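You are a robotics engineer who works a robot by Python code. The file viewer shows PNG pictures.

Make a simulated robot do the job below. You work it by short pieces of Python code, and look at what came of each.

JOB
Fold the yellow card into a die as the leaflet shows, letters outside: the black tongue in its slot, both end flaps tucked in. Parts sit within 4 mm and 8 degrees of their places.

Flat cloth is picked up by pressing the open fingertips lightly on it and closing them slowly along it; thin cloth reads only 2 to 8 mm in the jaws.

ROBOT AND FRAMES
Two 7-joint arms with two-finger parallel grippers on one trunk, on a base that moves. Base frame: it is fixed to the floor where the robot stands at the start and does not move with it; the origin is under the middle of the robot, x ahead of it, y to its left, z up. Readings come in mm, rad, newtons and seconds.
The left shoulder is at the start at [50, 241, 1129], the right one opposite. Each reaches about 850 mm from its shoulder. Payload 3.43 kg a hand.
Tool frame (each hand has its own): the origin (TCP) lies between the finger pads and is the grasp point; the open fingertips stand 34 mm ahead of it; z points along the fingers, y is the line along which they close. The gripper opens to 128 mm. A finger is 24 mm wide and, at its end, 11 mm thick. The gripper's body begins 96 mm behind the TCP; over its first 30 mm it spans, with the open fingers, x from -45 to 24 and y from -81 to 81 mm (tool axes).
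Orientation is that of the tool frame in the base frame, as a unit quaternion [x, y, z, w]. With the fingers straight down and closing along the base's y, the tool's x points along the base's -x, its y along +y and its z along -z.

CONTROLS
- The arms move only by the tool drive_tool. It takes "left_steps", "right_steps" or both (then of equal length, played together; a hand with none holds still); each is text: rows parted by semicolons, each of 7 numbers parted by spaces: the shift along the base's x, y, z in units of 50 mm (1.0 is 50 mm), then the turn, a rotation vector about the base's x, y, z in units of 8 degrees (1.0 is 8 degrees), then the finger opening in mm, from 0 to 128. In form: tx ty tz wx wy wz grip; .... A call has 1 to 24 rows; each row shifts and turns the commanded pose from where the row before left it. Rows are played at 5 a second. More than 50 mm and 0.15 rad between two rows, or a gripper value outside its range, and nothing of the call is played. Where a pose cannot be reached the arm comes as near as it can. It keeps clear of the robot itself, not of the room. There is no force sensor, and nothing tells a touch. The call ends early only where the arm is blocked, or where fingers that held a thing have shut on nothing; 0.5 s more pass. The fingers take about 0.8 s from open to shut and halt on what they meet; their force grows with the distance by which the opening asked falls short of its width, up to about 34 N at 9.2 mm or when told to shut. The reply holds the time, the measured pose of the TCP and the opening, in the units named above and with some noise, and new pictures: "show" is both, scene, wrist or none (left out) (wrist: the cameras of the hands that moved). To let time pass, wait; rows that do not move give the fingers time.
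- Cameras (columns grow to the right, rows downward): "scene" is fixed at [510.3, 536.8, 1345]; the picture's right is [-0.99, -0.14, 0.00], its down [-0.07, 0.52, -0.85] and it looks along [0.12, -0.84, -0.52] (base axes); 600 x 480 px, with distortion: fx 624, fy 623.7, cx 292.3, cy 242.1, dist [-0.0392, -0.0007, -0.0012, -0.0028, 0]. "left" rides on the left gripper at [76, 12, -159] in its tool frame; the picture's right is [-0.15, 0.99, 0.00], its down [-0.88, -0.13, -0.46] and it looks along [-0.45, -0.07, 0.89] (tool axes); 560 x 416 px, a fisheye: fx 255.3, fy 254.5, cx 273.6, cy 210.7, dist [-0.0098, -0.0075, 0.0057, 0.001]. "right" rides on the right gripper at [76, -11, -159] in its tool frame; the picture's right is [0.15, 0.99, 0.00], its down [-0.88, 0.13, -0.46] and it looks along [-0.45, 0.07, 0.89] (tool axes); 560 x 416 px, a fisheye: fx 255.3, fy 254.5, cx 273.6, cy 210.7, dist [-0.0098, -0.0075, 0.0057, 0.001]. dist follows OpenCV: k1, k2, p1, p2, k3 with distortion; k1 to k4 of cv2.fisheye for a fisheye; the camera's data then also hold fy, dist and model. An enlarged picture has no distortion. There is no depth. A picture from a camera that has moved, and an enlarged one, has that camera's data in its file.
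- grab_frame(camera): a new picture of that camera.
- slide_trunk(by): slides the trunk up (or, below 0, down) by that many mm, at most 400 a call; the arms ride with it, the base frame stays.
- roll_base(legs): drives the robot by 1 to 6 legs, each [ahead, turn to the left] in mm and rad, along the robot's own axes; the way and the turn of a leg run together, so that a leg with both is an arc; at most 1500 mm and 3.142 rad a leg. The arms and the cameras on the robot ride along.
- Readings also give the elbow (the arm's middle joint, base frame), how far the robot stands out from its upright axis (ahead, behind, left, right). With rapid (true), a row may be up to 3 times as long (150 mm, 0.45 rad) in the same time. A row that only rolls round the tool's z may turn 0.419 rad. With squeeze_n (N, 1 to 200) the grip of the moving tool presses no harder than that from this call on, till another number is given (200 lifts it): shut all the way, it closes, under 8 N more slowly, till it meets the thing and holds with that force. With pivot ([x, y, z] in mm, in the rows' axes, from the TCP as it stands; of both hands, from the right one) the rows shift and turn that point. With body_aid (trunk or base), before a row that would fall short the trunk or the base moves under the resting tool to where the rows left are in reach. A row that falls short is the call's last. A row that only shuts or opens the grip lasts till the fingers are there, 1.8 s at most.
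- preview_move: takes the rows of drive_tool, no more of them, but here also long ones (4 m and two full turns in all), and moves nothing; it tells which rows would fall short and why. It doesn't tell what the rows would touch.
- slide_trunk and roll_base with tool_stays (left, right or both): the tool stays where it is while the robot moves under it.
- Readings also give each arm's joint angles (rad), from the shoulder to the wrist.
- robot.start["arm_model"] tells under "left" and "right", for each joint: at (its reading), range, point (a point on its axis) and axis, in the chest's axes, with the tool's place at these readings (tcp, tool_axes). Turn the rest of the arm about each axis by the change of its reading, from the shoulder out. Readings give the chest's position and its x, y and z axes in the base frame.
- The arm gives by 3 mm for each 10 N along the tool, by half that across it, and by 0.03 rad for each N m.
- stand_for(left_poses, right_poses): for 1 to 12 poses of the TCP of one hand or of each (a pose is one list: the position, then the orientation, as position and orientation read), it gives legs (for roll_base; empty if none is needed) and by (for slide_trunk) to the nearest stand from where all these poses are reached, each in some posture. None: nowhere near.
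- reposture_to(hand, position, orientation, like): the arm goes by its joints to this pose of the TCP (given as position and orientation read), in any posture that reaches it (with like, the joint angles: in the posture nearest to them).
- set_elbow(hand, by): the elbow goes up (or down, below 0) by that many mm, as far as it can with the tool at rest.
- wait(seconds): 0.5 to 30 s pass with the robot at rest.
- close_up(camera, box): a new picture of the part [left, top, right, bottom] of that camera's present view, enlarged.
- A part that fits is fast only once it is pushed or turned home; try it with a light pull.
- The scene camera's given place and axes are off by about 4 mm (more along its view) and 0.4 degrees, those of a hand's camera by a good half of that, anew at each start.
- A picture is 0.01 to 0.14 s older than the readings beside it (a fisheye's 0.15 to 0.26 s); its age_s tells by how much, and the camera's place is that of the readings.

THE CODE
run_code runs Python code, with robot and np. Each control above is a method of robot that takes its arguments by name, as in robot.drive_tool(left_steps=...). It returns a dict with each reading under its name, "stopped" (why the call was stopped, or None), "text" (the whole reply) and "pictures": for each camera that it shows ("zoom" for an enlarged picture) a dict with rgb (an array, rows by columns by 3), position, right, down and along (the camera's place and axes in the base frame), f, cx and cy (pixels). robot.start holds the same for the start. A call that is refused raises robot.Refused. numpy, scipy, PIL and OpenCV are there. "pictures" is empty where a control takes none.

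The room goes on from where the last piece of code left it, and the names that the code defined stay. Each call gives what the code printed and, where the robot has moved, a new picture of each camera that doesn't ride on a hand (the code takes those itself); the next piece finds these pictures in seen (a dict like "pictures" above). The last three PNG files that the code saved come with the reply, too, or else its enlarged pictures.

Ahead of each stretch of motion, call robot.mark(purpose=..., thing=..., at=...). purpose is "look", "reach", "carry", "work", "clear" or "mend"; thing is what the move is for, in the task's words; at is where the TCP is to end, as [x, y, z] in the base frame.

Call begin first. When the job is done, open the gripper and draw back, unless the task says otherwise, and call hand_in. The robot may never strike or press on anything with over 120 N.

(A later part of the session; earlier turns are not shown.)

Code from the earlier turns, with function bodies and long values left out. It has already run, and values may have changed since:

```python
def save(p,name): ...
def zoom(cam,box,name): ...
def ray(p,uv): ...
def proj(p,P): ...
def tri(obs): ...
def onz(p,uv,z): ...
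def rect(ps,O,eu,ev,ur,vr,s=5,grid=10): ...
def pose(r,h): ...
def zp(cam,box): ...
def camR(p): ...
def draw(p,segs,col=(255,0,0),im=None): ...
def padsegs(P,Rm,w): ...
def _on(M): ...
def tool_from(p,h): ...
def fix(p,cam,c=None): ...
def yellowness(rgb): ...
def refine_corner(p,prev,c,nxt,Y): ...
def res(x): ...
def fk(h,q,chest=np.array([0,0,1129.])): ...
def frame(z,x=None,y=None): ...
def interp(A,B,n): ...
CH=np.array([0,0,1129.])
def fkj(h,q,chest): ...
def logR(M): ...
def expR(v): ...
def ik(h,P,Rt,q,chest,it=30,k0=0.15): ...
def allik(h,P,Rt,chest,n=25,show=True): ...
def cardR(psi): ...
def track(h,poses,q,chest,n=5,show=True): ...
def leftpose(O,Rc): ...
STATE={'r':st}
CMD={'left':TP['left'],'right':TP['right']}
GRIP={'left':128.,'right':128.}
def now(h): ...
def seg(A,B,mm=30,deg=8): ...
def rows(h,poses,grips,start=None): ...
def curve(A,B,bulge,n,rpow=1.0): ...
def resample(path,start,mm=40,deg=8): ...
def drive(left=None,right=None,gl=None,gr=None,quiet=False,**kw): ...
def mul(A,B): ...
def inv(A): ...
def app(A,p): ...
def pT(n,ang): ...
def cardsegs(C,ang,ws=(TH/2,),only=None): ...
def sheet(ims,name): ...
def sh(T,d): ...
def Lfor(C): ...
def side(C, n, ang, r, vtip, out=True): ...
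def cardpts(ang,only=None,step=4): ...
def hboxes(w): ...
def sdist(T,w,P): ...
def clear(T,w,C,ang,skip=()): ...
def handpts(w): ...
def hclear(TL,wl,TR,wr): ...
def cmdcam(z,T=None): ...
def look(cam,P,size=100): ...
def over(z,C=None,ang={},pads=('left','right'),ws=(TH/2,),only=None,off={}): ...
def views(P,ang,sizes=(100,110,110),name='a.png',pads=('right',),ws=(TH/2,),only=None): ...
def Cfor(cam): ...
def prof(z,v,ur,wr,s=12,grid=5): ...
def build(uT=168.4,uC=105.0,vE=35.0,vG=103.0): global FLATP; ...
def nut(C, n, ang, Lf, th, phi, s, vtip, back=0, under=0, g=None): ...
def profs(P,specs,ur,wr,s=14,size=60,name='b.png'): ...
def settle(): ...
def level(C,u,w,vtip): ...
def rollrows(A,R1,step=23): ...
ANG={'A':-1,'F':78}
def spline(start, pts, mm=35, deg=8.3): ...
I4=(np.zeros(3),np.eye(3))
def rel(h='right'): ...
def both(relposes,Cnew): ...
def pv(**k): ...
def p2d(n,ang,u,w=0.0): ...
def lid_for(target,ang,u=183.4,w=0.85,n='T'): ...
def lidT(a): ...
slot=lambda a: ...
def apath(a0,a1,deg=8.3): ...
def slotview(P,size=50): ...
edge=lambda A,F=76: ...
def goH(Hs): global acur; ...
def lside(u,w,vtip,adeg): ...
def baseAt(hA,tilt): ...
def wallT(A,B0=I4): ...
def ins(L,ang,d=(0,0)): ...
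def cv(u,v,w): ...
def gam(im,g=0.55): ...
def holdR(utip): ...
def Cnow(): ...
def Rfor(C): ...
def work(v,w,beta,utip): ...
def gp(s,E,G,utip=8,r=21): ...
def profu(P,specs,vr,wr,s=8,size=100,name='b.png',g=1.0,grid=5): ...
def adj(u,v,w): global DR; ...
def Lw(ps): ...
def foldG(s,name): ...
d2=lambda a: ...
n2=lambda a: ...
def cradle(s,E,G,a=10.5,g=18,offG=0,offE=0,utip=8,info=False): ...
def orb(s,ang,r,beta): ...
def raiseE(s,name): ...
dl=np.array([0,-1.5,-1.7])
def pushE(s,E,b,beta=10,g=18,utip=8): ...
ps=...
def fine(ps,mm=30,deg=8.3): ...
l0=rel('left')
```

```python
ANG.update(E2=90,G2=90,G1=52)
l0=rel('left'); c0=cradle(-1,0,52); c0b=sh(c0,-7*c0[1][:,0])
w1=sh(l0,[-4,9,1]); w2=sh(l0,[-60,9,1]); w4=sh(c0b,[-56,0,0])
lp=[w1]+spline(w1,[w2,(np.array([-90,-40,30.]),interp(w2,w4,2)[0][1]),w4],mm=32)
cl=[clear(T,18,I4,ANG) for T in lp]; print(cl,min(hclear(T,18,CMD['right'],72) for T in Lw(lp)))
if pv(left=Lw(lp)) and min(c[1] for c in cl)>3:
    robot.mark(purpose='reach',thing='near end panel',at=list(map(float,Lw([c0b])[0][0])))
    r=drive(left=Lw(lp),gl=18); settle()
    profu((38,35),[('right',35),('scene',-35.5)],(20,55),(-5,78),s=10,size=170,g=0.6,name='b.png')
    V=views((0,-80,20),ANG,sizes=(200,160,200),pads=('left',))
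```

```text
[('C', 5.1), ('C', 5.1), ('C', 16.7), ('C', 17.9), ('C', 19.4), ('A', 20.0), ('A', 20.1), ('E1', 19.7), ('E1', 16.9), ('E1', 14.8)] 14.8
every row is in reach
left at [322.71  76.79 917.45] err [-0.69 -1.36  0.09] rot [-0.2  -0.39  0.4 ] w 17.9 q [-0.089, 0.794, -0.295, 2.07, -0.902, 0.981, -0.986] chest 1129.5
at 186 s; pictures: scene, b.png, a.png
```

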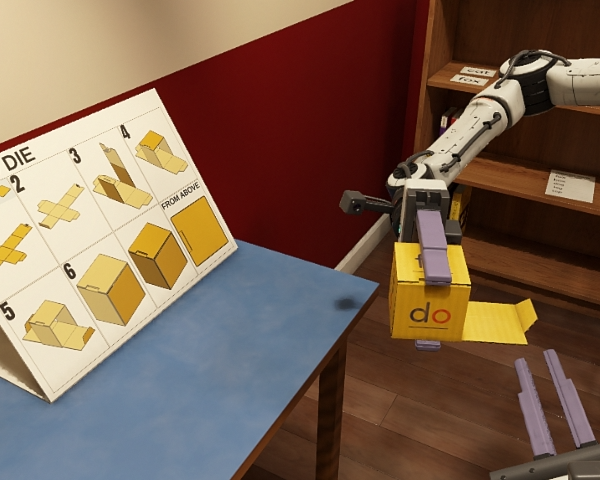

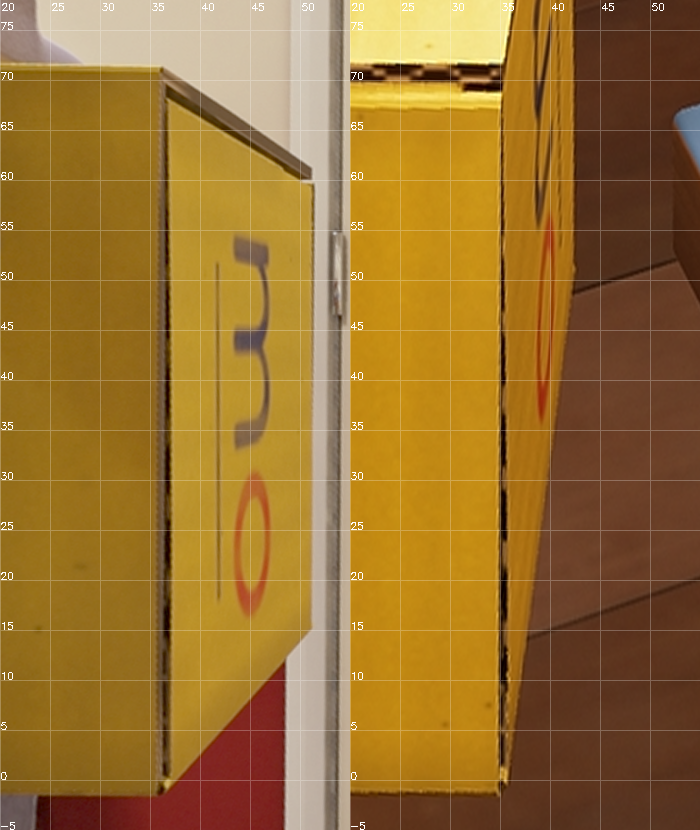

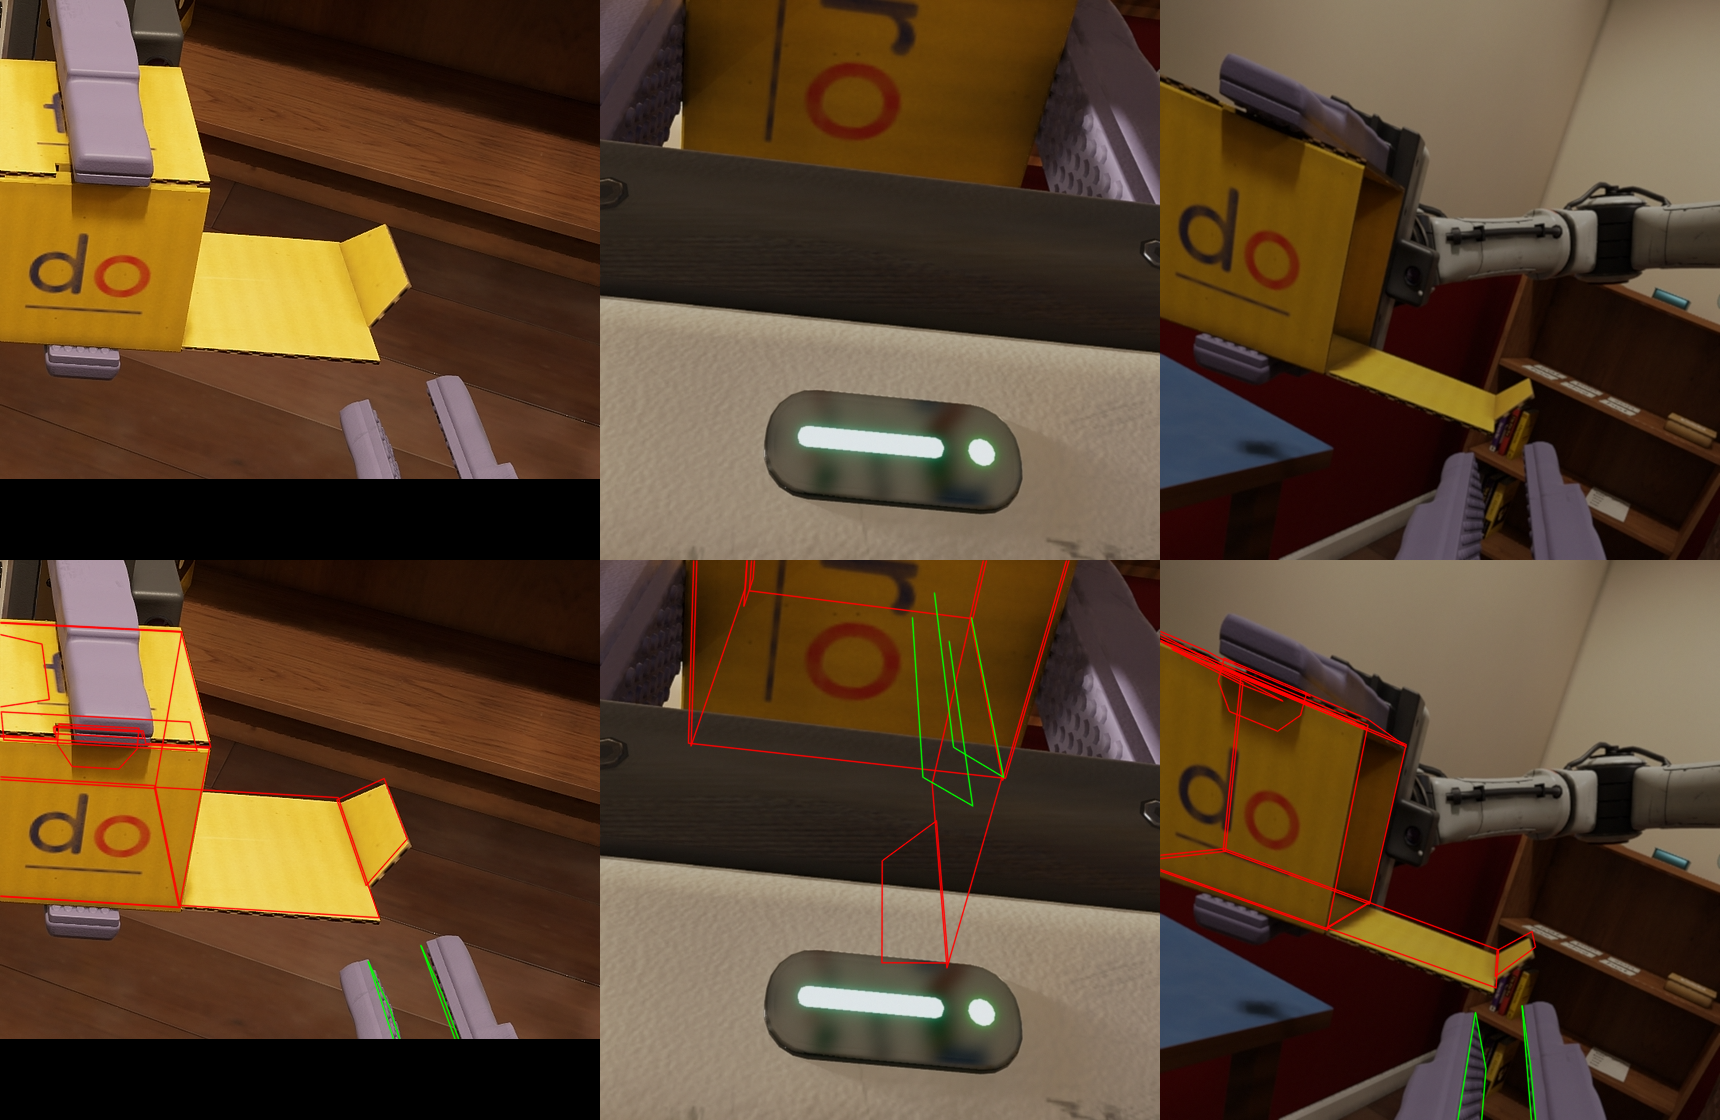

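```python
dl=np.array([0,1.3,-1.6])
drive(left=Lw(fine([c0b],mm=20)),gl=18)
s=-1
ps=[cradle(s,E,52+E/55*4) for E in np.linspace(0,55,8)]+[sh(cradle(s,55+12*t,56+50*t,offE=0.8*min(1,2*t)),dl*t) for t in np.linspace(0,1,7)[1:]]
if pv(left=Lw(ps)):
    robot.mark(purpose='work',thing='near end flap tucked in',at=list(map(float,Lw([work(s*47,63,0,8)])[0][0])))
    drive(left=Lw(fine(ps)),gl=18); settle()
    V=views((0,-50,62),dict(ANG,E1=67,G1=106),sizes=(100,120,130),pads=('left',),ws=(-0.85,))
    profu((-50,62),[('scene',-9.3),('scene',26),('left',-34)],(-80,-25),(40,90),s=10,size=110,g=0.7)
```

```text
left at [324.71  20.32 916.77] err [-0.65 -1.87 -0.59] rot [-0.25 -0.14  0.15] w 17.9 q [0.028, 0.7, -0.468, 2.089, -1.056, 0.866, -0.883] chest 1129.4
every row is in reach
left at [371.99  22.05 986.86] err [-0.5  -1.79 -2.27] rot [0.27 0.03 0.13] w 18.1 q [0.456, 0.881, -0.721, 2.084, -0.819, 0.698, 0.602] chest 1129.8
at 191 s; pictures: scene, a.png, b.png
```

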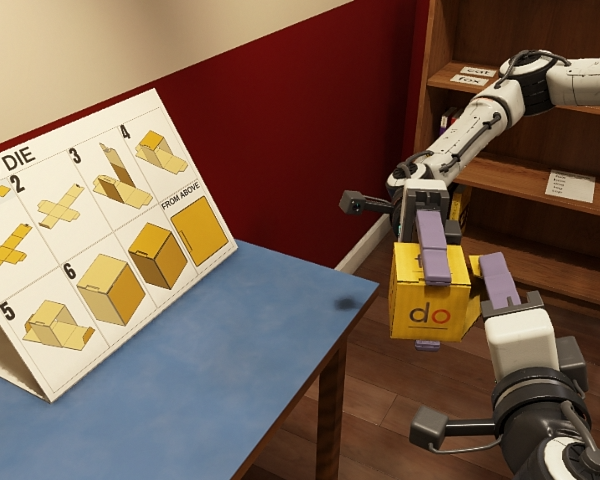

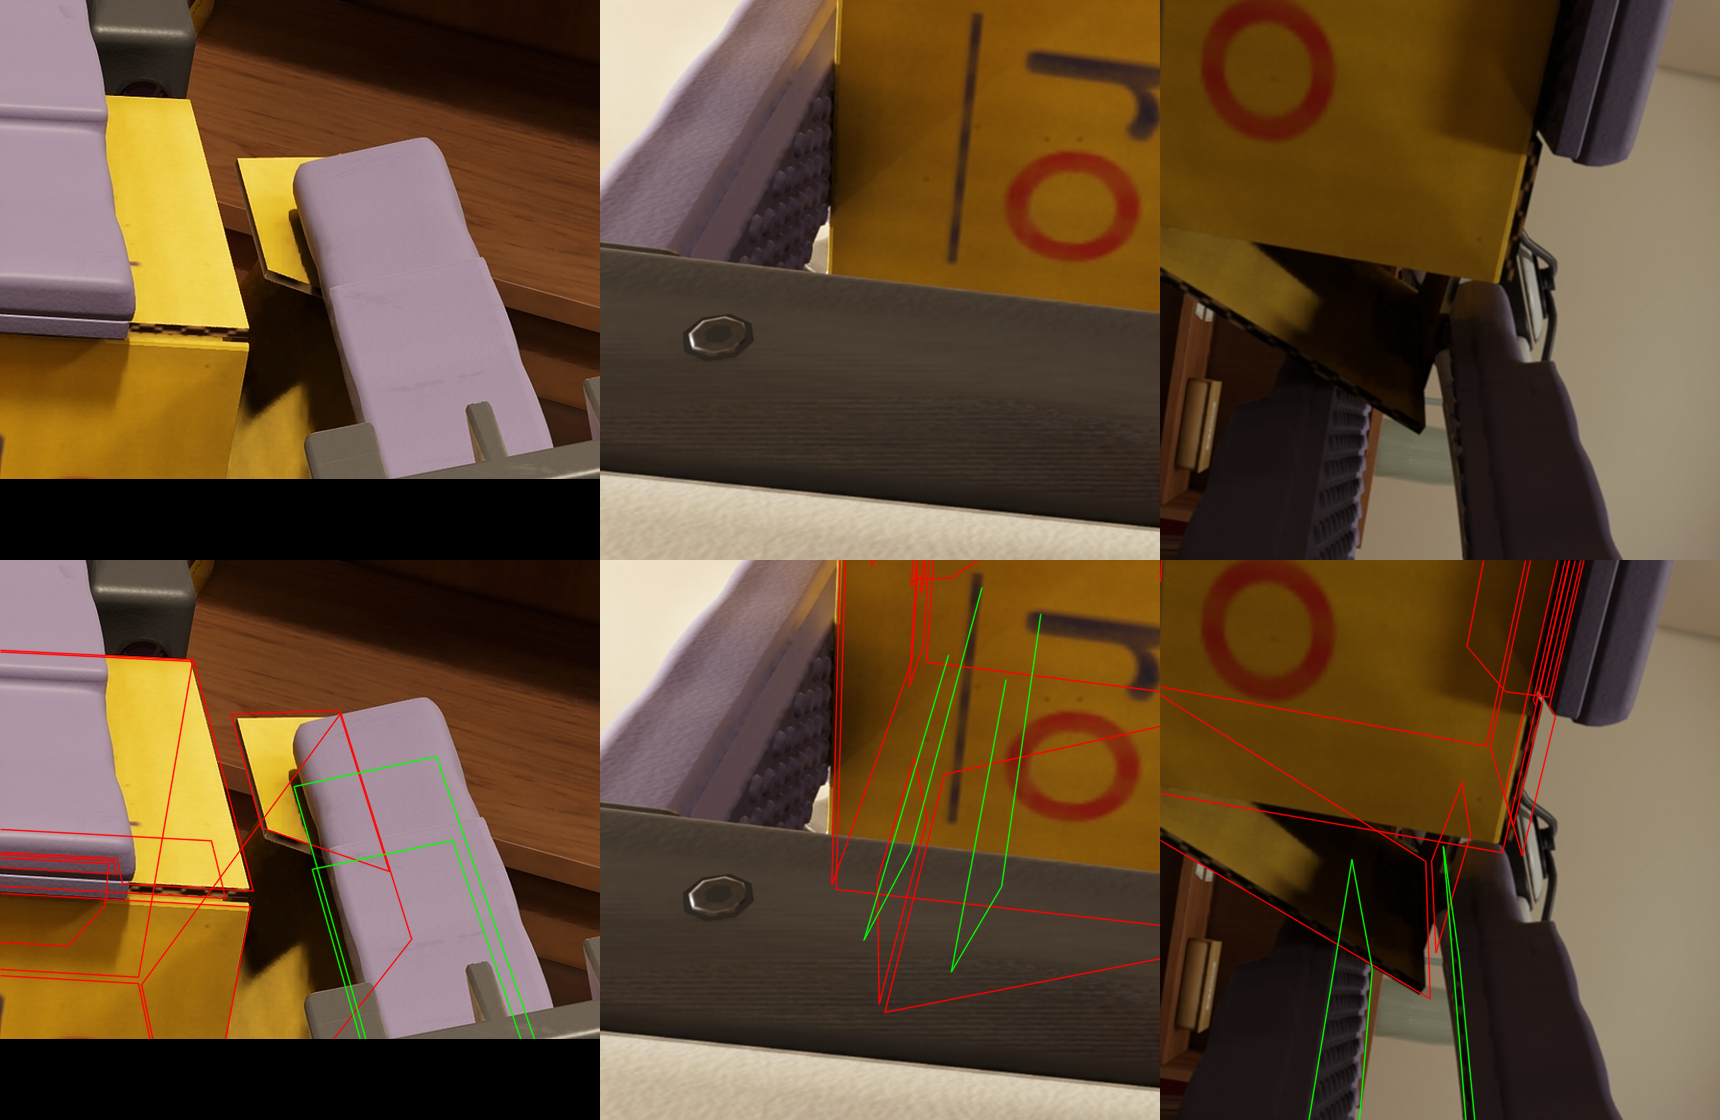

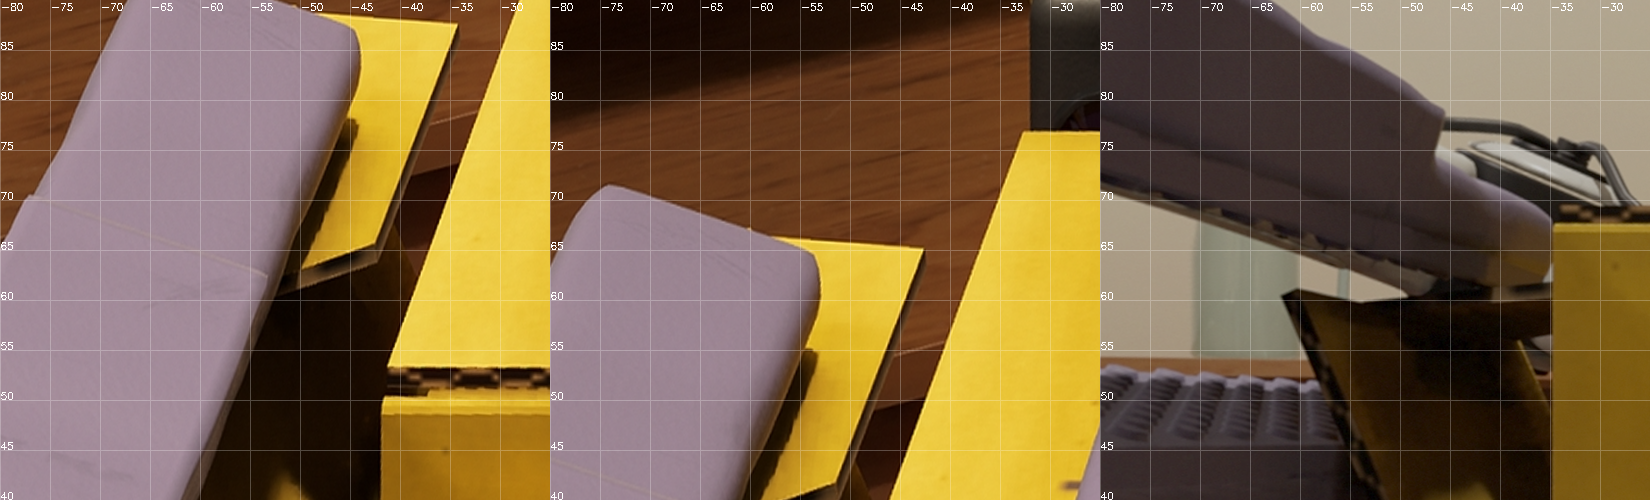

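```python
ps=[sh(cradle(-1,E,175.5-E,offE=0.5),dl) for E in (69,72,75.5)]+[sh(pushE(-1,E,b,be),[0,1.0,-0.7]) for E,b,be in ((77,12.5,14),(80,10.5,10),(85,10.5,10),(89.5,10.5,10))]
ps+=[sh(ps[-1],[0,1.3,0]),sh(ps[-1],[0,2.5,0])]
drive(left=Lw(fine(ps)),gl=18); settle()
ANG.update(E1=90,G1=90)
V=views((0,-35,50),ANG,sizes=(110,160,160),pads=('left',),ws=(-0.85,))
profu((-38,50),[('scene',-35.5),('left',-35.5)],(-65,-20),(20,85),s=10,size=130,g=0.7)
```

```text
left at [390.62  21.82 996.26] err [-2.99 -2.75 -2.18] rot [ 0.34 -0.17 -0.08] w 18.0 q [0.501, 0.834, -0.698, 2.023, -0.845, 0.749, 0.496] chest 1129.8
at 193 s; pictures: scene, a.png, b.png
```

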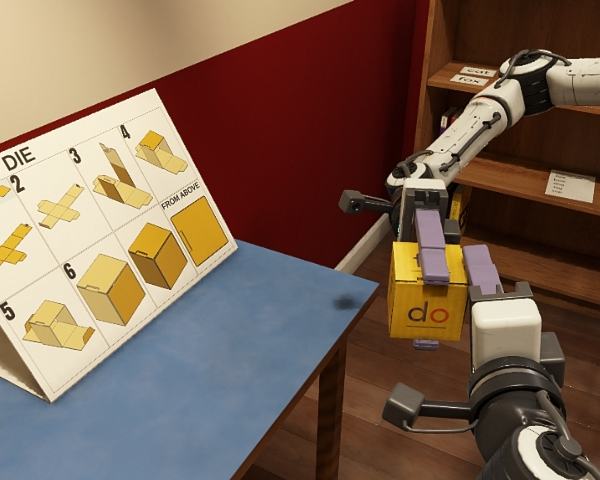

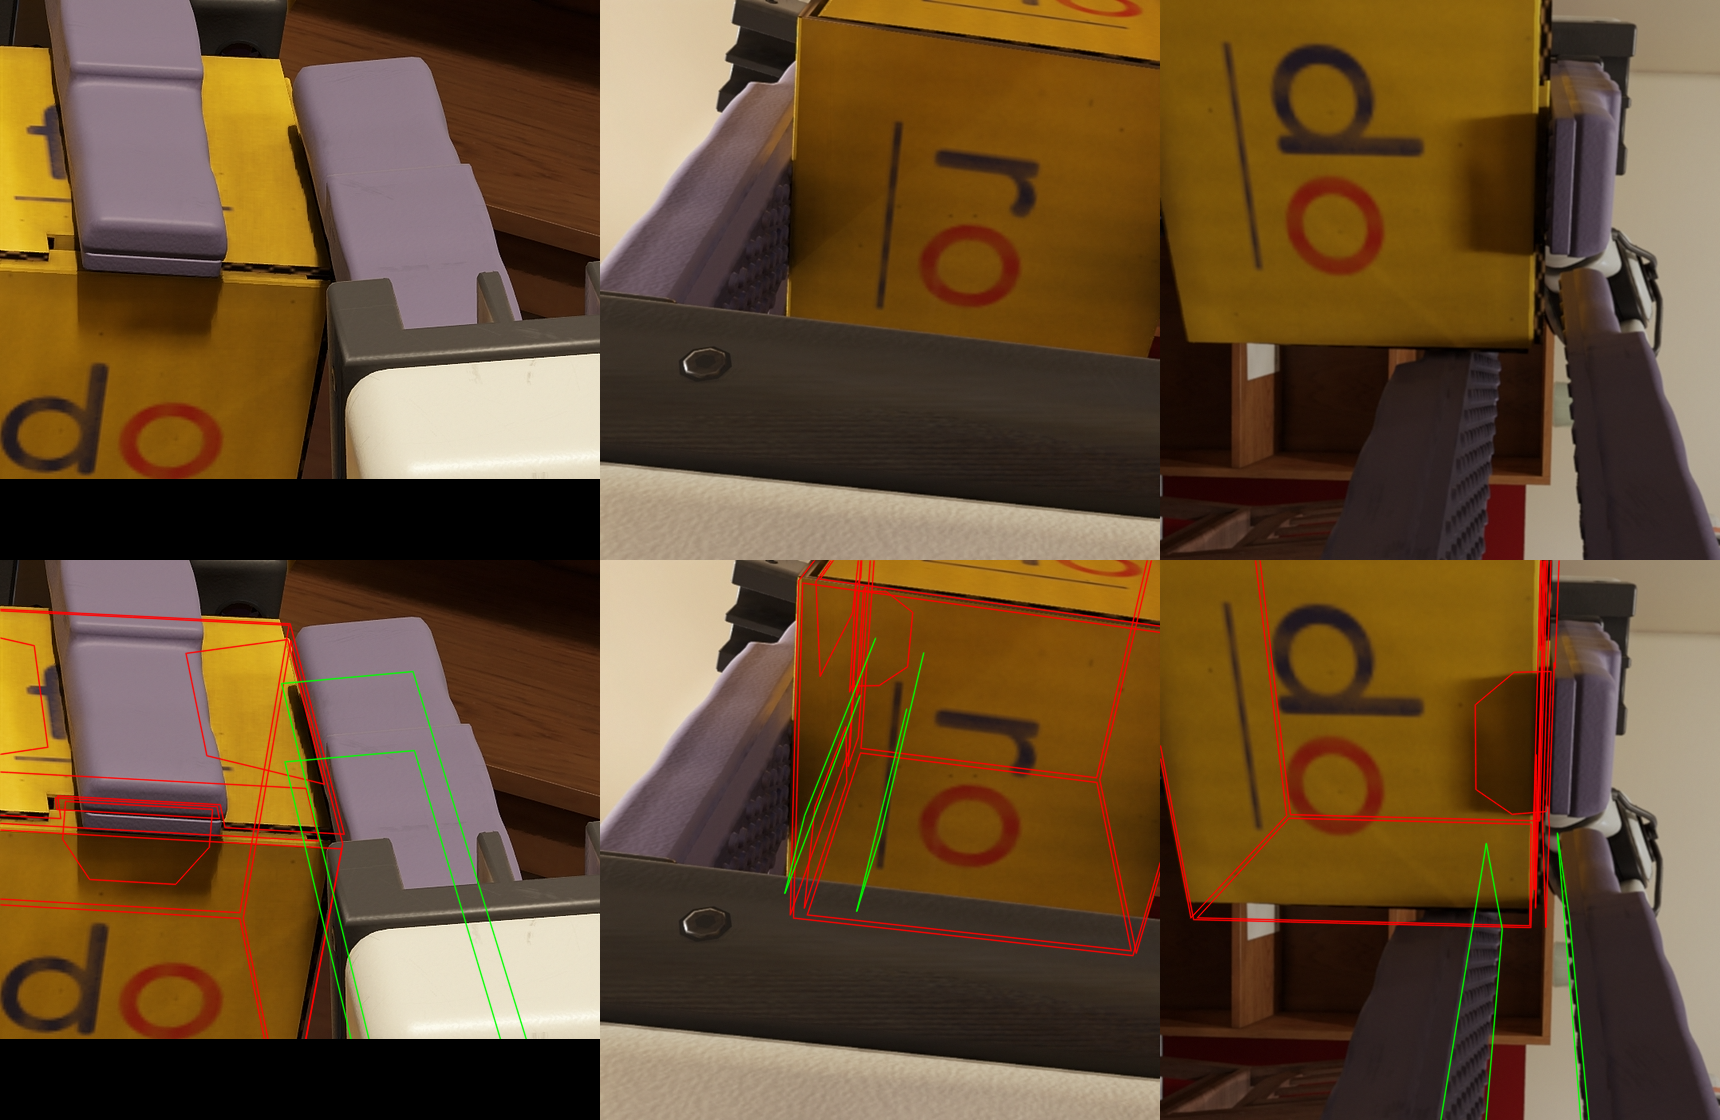

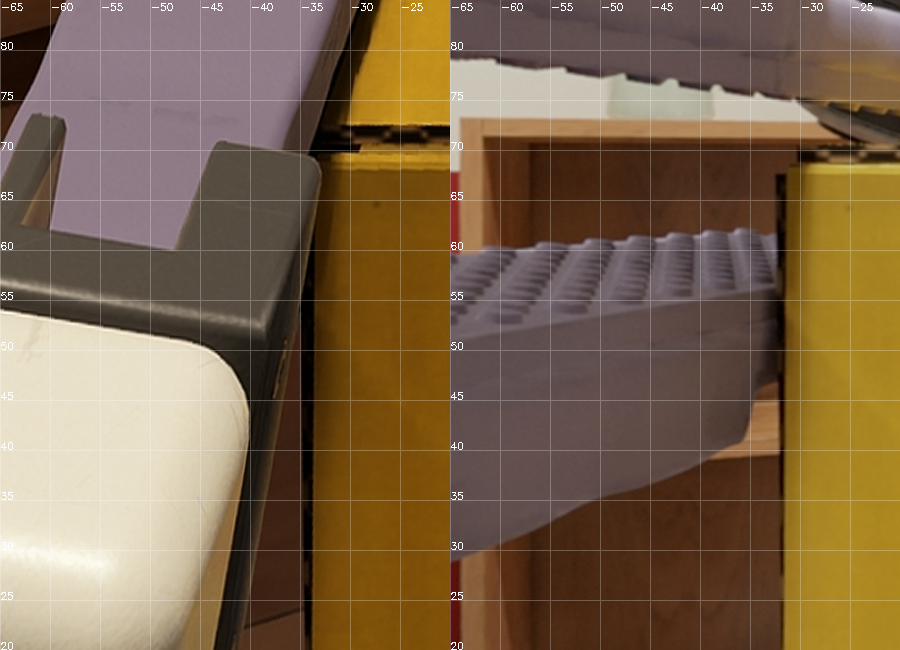

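```python
zg=np.array([1,0,-1.])/np.sqrt(2); Rg=frame(zg,x=[1,0,1]); Gd=(np.array([14,0,36.])-34*zg,Rg); Gp=sh(Gd,-62*zg)
l0=rel('left'); w1=sh(l0,[-4,-8,1]); w2=(l0[0]+[-52,-6,14],interp(l0,Gp,5)[0][1])
lp=[w1]+spline(w1,[w2,(np.array([-88,-15,100.]),interp(l0,Gp,5)[2][1]),Gp],mm=25); gs=[18,18,18]+list(np.clip(np.linspace(25,150,len(lp)-3),18,100))
cl=[clear(T,g,I4,ANG) for T,g in zip(lp,gs)]; hc=[hclear(T,g,CMD['right'],72) for T,g in zip(Lw(lp),gs)]; print(cl,hc,hclear(Lw([Gd])[0],71,CMD['right'],96))
CP=(np.array([632,-120,759.4]),cardR(45))
q=track('left',[Lw([Gp])[0],Lw([Gd])[0],mul(sh(CP,[0,0,60]),Gd),mul(CP,Gd)],np.array(STATE['r']['left_joint angles']),CH)
if pv(left=Lw(lp+[Gd])+[mul(sh(CP,[0,0,60]),Gd),mul(CP,Gd)]) and min(c[1] for c in cl)>3 and min(hc)>5:
    robot.mark(purpose='reach',thing='die',at=list(map(float,Lw([Gd])[0][0])))
    r=drive(left=Lw(lp),gl=gs); settle()
    V=views((0,0,45),ANG,sizes=(140,200,200),pads=('left',),ws=(-0.85,))
```

```text
[('A', 4.6), ('A', 3.9), ('A', 5.2), ('C', 10.0), ('C', 14.2), ('A', 18.1), ('A', 21.2), ('A', 23.5), ('C', 24.5), ('C', 22.5), ('C', 16.8), ('C', 13.3), ('C', 12.2), ('C', 14.0)] [19.3, 22.5, 23.4, 22.0, 17.3, 14.1, 16.9, 19.1, 24.4, 31.4, 33.4, 35.5, 37.0, 33.4] 18.9
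left [ 436.   54. 1034.] [ 1.2   0.73 -0.85  1.9  -1.35  1.38 -0.44] err 0.0 marg 0.58 elbow [ 280.  436. 1055.]
left [437.  10. 991.] [ 1.24  0.68 -1.06  1.9  -1.42  1.2  -0.42] err 0.0 marg 0.61 elbow [ 291.  423. 1055.]
left [ 625. -113.  879.] [ 1.29  0.13 -1.4   1.23 -2.16  0.85  0.4 ] err 0.0 marg 0.53 elbow [ 348.  261. 1045.]
left [ 625. -113.  819.] [ 1.26  0.11 -1.56  1.15 -2.15  0.68  0.44] err 0.0 marg 0.51 elbow [ 346.  254. 1035.]
left hand would fall short: row 17 (row 17: the arm would meet the other arm; short by 6.0 mm and 0.0 rad; the last pose is in reach with the trunk moved by -50.0 mm; with body_aid the robot looks for a place from which the rows are in reach)
at 193 s; pictures: scene
```

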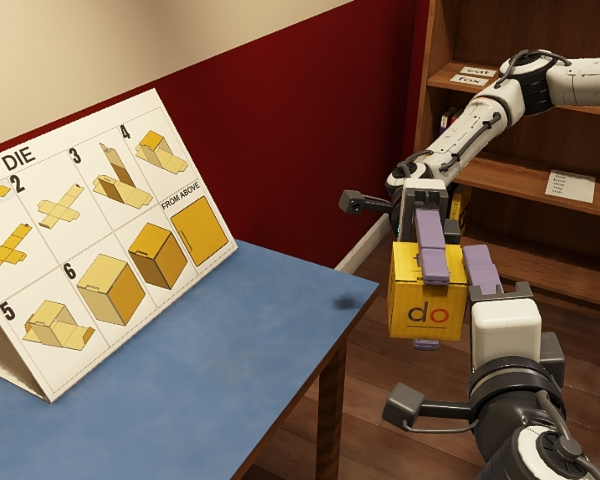

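```python
print(CMD['left'][0], CMD['right'][0], GRIP)
print(len(lp), gs)
for p in Lw(lp): print(np.round(p[0],1), np.round(p[1][:,2],2), np.round(p[1][:,1],2))
print('Gp',Gp,'Gd',Gd)
print(Cnow())
print(pv(left=Lw(lp)))
r=robot.grab_frame(camera='scene')
from PIL import Image
Image.fromarray(r['pictures']['scene']['rgb']).save('s.png')
```

```text
[393.61  24.57 998.44] [432.8    6.46 963.3 ] {'left': 18, 'right': 0}
14 [18, 18, 18, np.float64(25.0), np.float64(37.5), np.float64(50.0), np.float64(62.5), np.float64(75.0), np.float64(87.5), np.float64(100.0), np.float64(100.0), np.float64(100.0), np.float64(100.0), np.float64(100.0)]
[385.5  28.3 999.4] [ 0.03 -1.   -0.  ] [0.17 0.01 0.98]
[ 385.    52.2 1004.8] [-0.01 -1.   -0.05] [ 0.05 -0.05  1.  ]
[ 385.3   71.  1009.8] [-0.06 -0.99 -0.1 ] [-0.08 -0.1   0.99]
[ 386.6   77.8 1014.1] [-0.09 -0.98 -0.16] [-0.21 -0.14  0.97]
[ 391.6   81.2 1018.5] [-0.12 -0.97 -0.22] [-0.33 -0.17  0.93]
[ 399.1   83.9 1022.7] [-0.14 -0.95 -0.28] [-0.46 -0.19  0.87]
[ 407.6   85.9 1026.3] [-0.15 -0.93 -0.34] [-0.57 -0.2   0.8 ]
[ 415.2   87.1 1029.2] [-0.15 -0.9  -0.41] [-0.68 -0.21  0.71]
[ 420.3   87.5 1030.8] [-0.14 -0.87 -0.47] [-0.77 -0.2   0.61]
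[ 424.3   85.4 1032. ] [-0.13 -0.84 -0.53] [-0.85 -0.18  0.5 ]
[ 427.9   80.5 1033. ] [-0.1  -0.81 -0.58] [-0.91 -0.16  0.38]
[ 431.2   73.2 1033.8] [-0.07 -0.77 -0.63] [-0.96 -0.13  0.25]
[ 433.8   64.2 1034.3] [-0.02 -0.74 -0.67] [-0.99 -0.08  0.13]
[ 435.7   53.9 1034.5] [ 0.02 -0.71 -0.71] [-1.   -0.03 -0.  ]
Gp (array([-53.88,   0.  , 103.88]), array([[ 0.71,  0.  ,  0.71],
       [ 0.  , -1.  ,  0.  ],
       [ 0.71,  0.  , -0.71]])) Gd (array([-10.04,   0.  ,  60.04]), array([[ 0.71,  0.  ,  0.71],
       [ 0.  , -1.  ,  0.  ],
       [ 0.71,  0.  , -0.71]]))
(array([437.6 ,   0.09, 930.6 ]), array([[ 0.03,  1.  ,  0.  ],
       [-1.  ,  0.03,  0.  ],
       [-0.  ,  0.  ,  1.  ]]))
every row is in reach
True
at 193 s; pictures: scene, s.png
```

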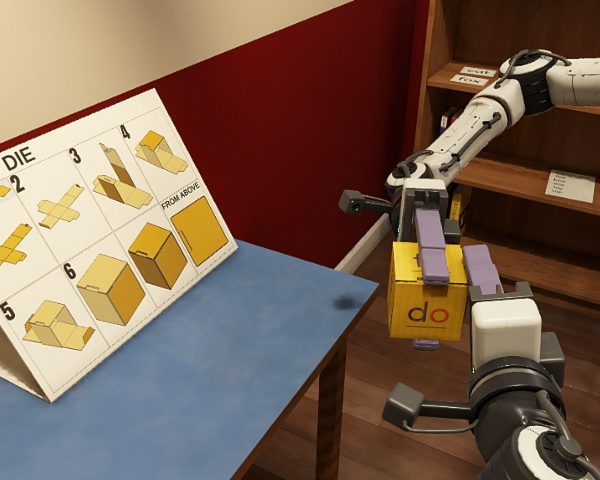

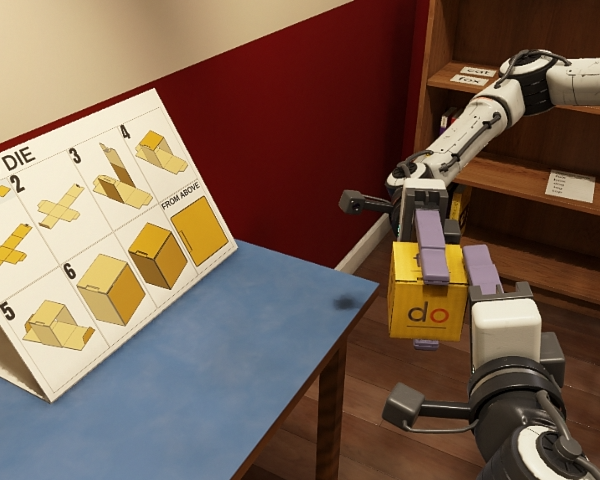

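```python
robot.mark(purpose='reach',thing='die',at=[float(x) for x in Lw([Gd])[0][0]])
r=drive(left=Lw(lp),gl=gs)
settle()
for c in ['left','right']:
    p=robot.grab_frame(camera=c)['pictures'][c]
    Image.fromarray(p['rgb']).save(c+'.png')
```

```text
left at [ 435.13   52.45 1034.63] err [-0.59 -1.49  0.14] rot [ 0.06 -0.35 -0.03] w 99.6 q [1.127, 0.672, -0.749, 1.908, -1.415, 1.456, -0.419] chest 1129.8
at 197 s; pictures: scene, left.png, right.png
```

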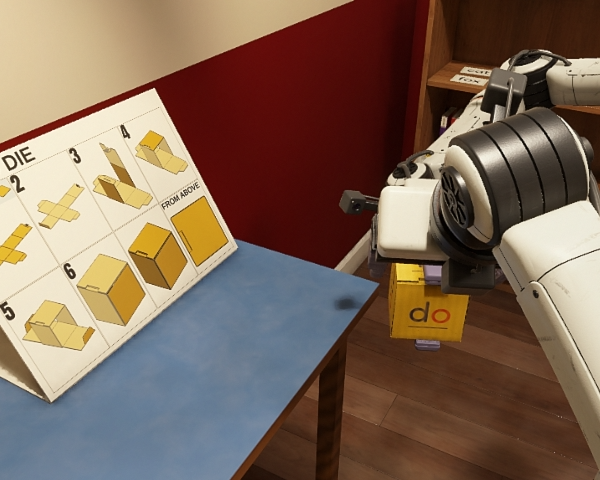

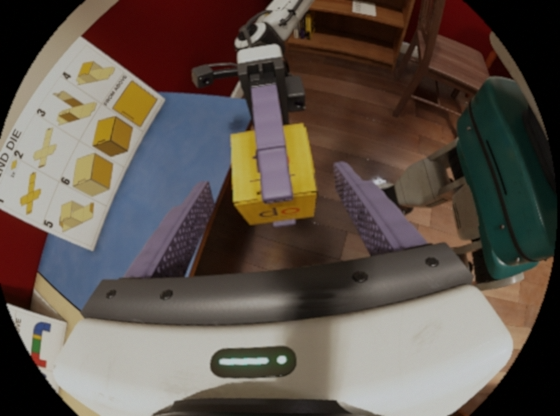

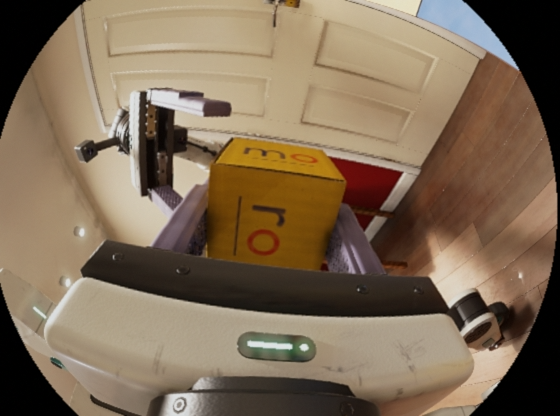

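```python
V=views(np.array([0,0,45.]),ANG,sizes=(130,190,130))
```

```text
at 197 s; pictures: a.png
```

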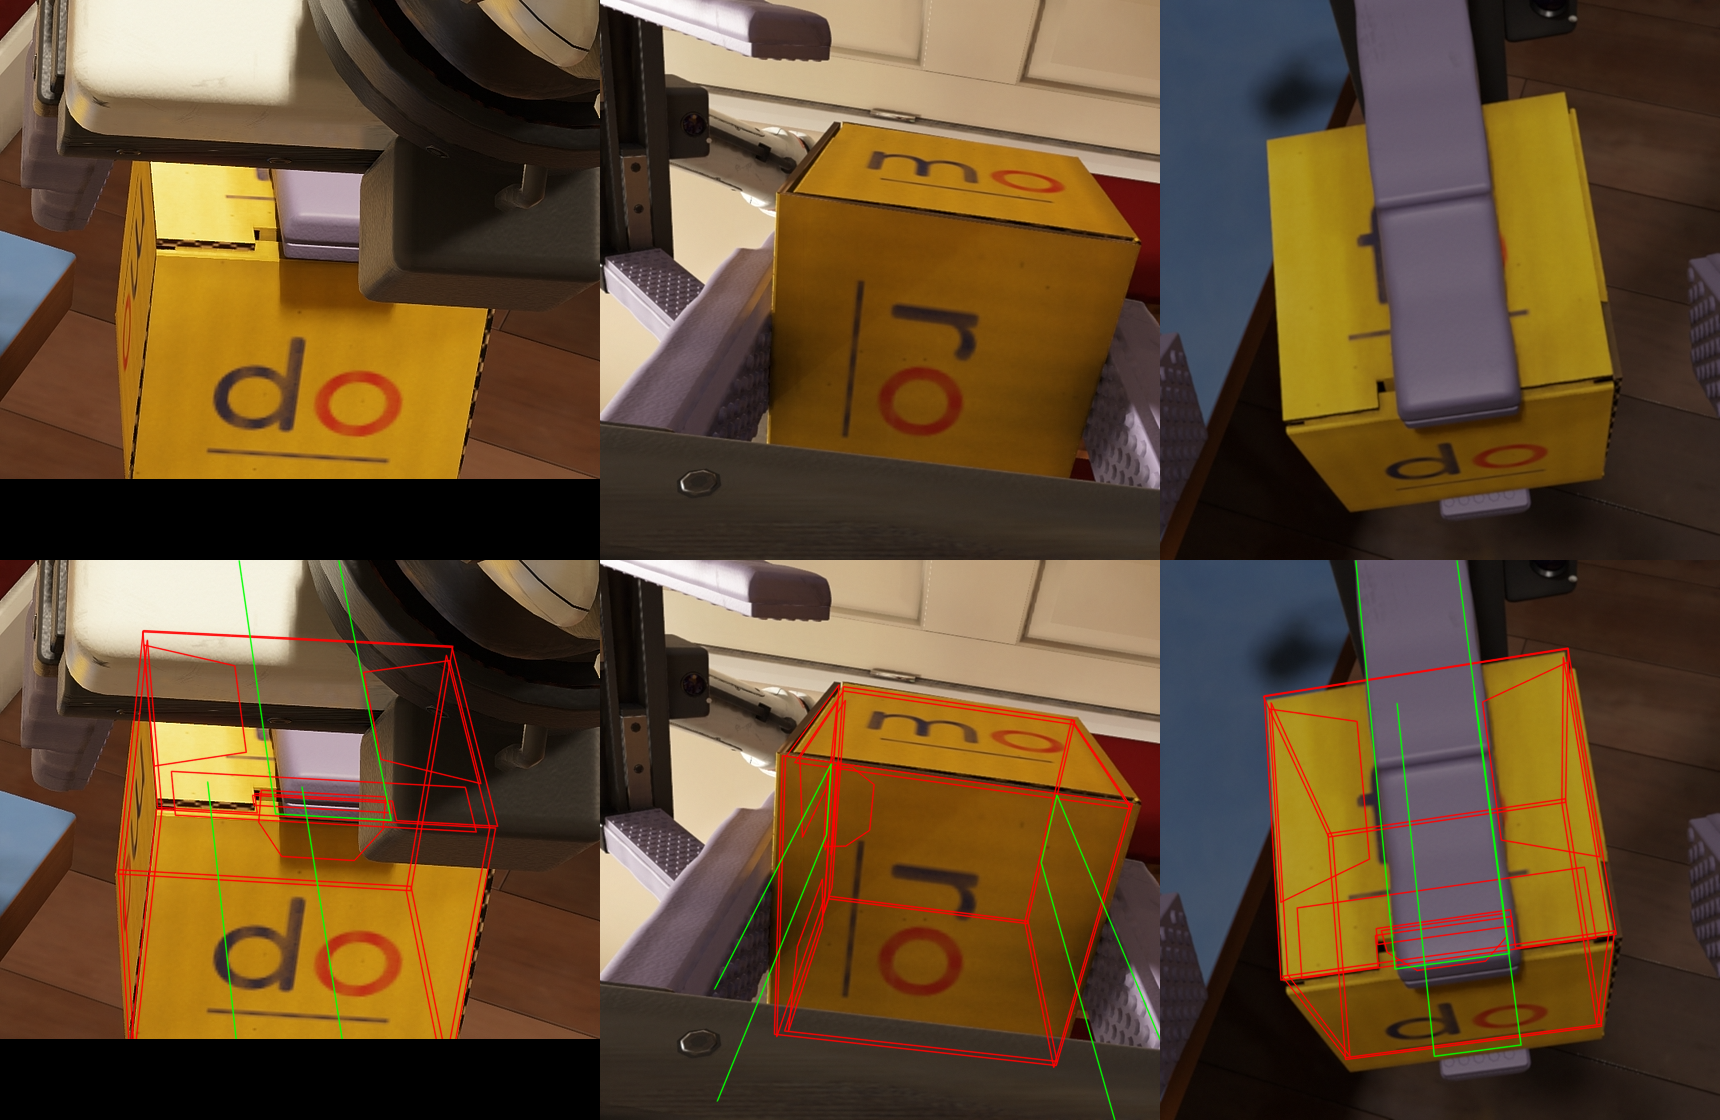

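```python
ps=Lw(fine([Gd],mm=20))
r=drive(left=ps,gl=[97,94,91,88][:len(ps)])
robot.mark(purpose='work',thing='end flaps of the die',at=[float(x) for x in ps[-1][0]])
r=drive(left=[ps[-1]],gl=0,squeeze_n=22)
settle()
r=STATE['r']; print(r['left_gripper_width'],r['right_gripper_width'])
V=views(np.array([0,0,45.]),ANG,sizes=(130,190,150))
```

```text
left at [437.08   6.71 990.4 ] err [-0.17 -3.42 -0.24] rot [-0.07 -0.13  0.05] w 87.7 q [1.07, 0.583, -0.845, 1.904, -1.55, 1.363, -0.394] chest 1129.8
left at [436.77   7.91 988.82] err [-0.47 -2.21 -1.82] rot [-0.1  -0.06  0.05] w 69.6 q [1.068, 0.585, -0.843, 1.904, -1.548, 1.363, -0.398] chest 1129.8
69.5 71.3
at 200 s; pictures: scene, a.png
```

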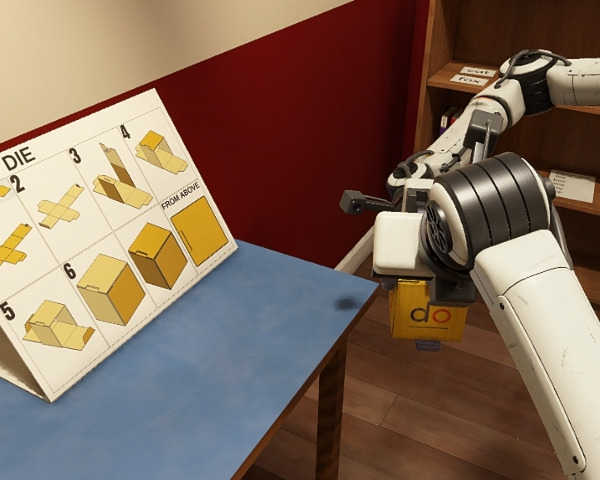

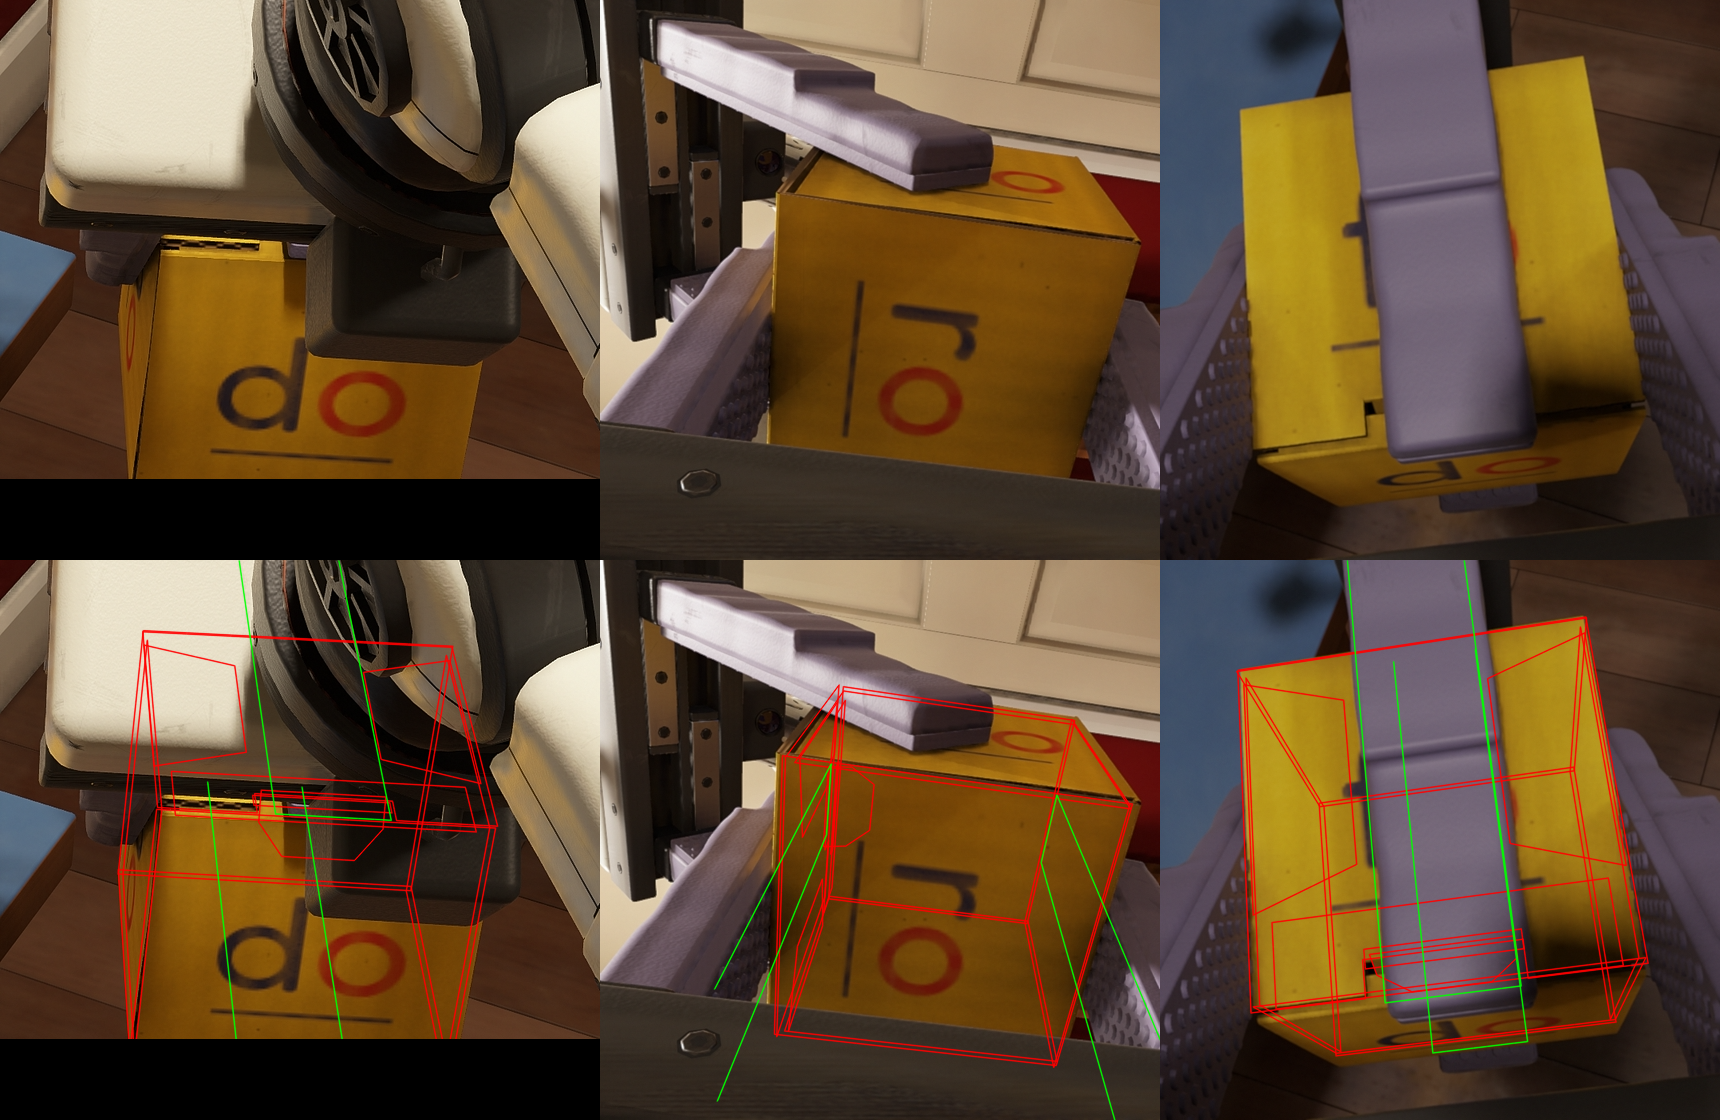

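```python
C0=Cnow(); CL=mul(inv(CMD['left']),C0)
TL0=now('left'); CLm=mul(inv(TL0),C0)
print(C0,TL0, CMD['left'])
u=C0[1][:,0]
R0=CMD['right']
W1=sh(R0,u*95); W2=(np.array([385,-270,985.]),R0[1])
rp=seg(R0,sh(R0,u*20),20,8)+seg(sh(R0,u*20),W1,40,8)+spline(W1,[ (np.array([420,-180,970.]),R0[1]),W2],45,8)
for p in rp: print(np.round(p[0]))
print(pv(right=rp))
print(STATE['r']['text'])
```

```text
(array([437.6 ,   0.09, 930.6 ]), array([[ 0.03,  1.  ,  0.  ],
       [-1.  ,  0.03,  0.  ],
       [-0.  ,  0.  ,  1.  ]])) (array([436.52,   7.86, 989.02]), array([[ 0.02, -1.  ,  0.03],
       [-0.71, -0.04, -0.71],
       [ 0.71, -0.  , -0.71]])) (array([437.25,  10.13, 990.64]), array([[ 0.02, -1.  ,  0.02],
       [-0.71, -0.03, -0.71],
       [ 0.71, -0.  , -0.71]]))
[433.  -4. 963.]
[433. -14. 963.]
[435. -51. 963.]
[436. -88. 963.]
[ 431. -126.  965.]
[ 424. -164.  968.]
[ 414. -201.  972.]
[ 401. -236.  978.]
[ 385. -270.  985.]
every row is in reach
True
t: 199.9
left_position: [435.9, 9.5, 989.8]
left_orientation: [0.664, -0.642, 0.276, 0.266]
left_gripper_width: 69.5
left_joint angles: [1.068, 0.586, -0.843, 1.906, -1.55, 1.363, -0.396]
left_elbow: [290.9, 397.5, 1013.4]
right_position: [432.8, 6.0, 964.8]
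right_orientation: [-0.706, -0.016, 0.012, 0.707]
right_gripper_width: 71.3
right_joint angles: [1.225, 0.817, -1.644, 1.728, 0.058, 0.7, -0.45]
right_elbow: [262.9, -452.6, 1049.7]
trunk travel left (down, up): [-300.0, 101.0]
robot x, y, heading: [-3.3, 4.4, -0.005]
stands out: [541.0, 280.0, 471.0, 517.0]
chest position: [0.2, 0.2, 1129.8]
chest axes: [[1.0, 0.0, 0.0], [0.0, 1.0, 0.0], [0.0, 0.0, 1.0]]
at 200 s; pictures: scene
```

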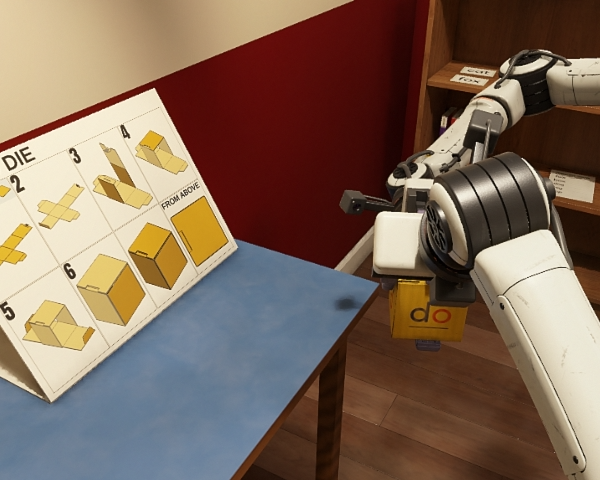

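```python
from scipy.spatial.transform import Rotation as Rot_
Rz_=lambda a:Rot_.from_euler('z',a,degrees=True).as_matrix()
W2=(np.array([390,-270,975.]),Rz_(-30)@R0[1])
rp=seg(R0,sh(R0,u*20),20,8)+seg(sh(R0,u*20),W1,40,8)+spline(W1,[ (np.array([422,-180,968.]),Rz_(-14)@R0[1]),W2],45,8)
ok=pv(right=rp)
if ok:
    robot.mark(purpose='clear',thing='die',at=[float(x) for x in W2[0]])
    r=drive(right=[R0],gr=92)
    print(r['left_gripper_width'])
    if r['right_gripper_width']>85 and not r['stopped']:
        r=drive(right=rp,gr=92)
        settle()
        print(STATE['r']['left_gripper_width'])
        def Cnow(): return mul(CMD['left'],CL)
        V=views(np.array([0,0,45.]),ANG,sizes=(130,80,150),pads=())
```

```text
every row is in reach
right at [434.66   6.21 963.82] err [ 1.86 -0.25  0.52] rot [0.09 0.18 0.33] w 92.1 q [1.229, 0.813, -1.646, 1.723, 0.059, 0.702, -0.442] chest 1129.8
69.5
right at [ 390.66 -269.41  977.35] err [0.66 0.59 2.35] rot [-0.12 -0.01  0.05] w 92.1 q [1.042, 1.688, -1.623, 1.998, 0.335, 0.869, -0.75] chest 1130.4
69.5
at 203 s; pictures: scene, a.png
```

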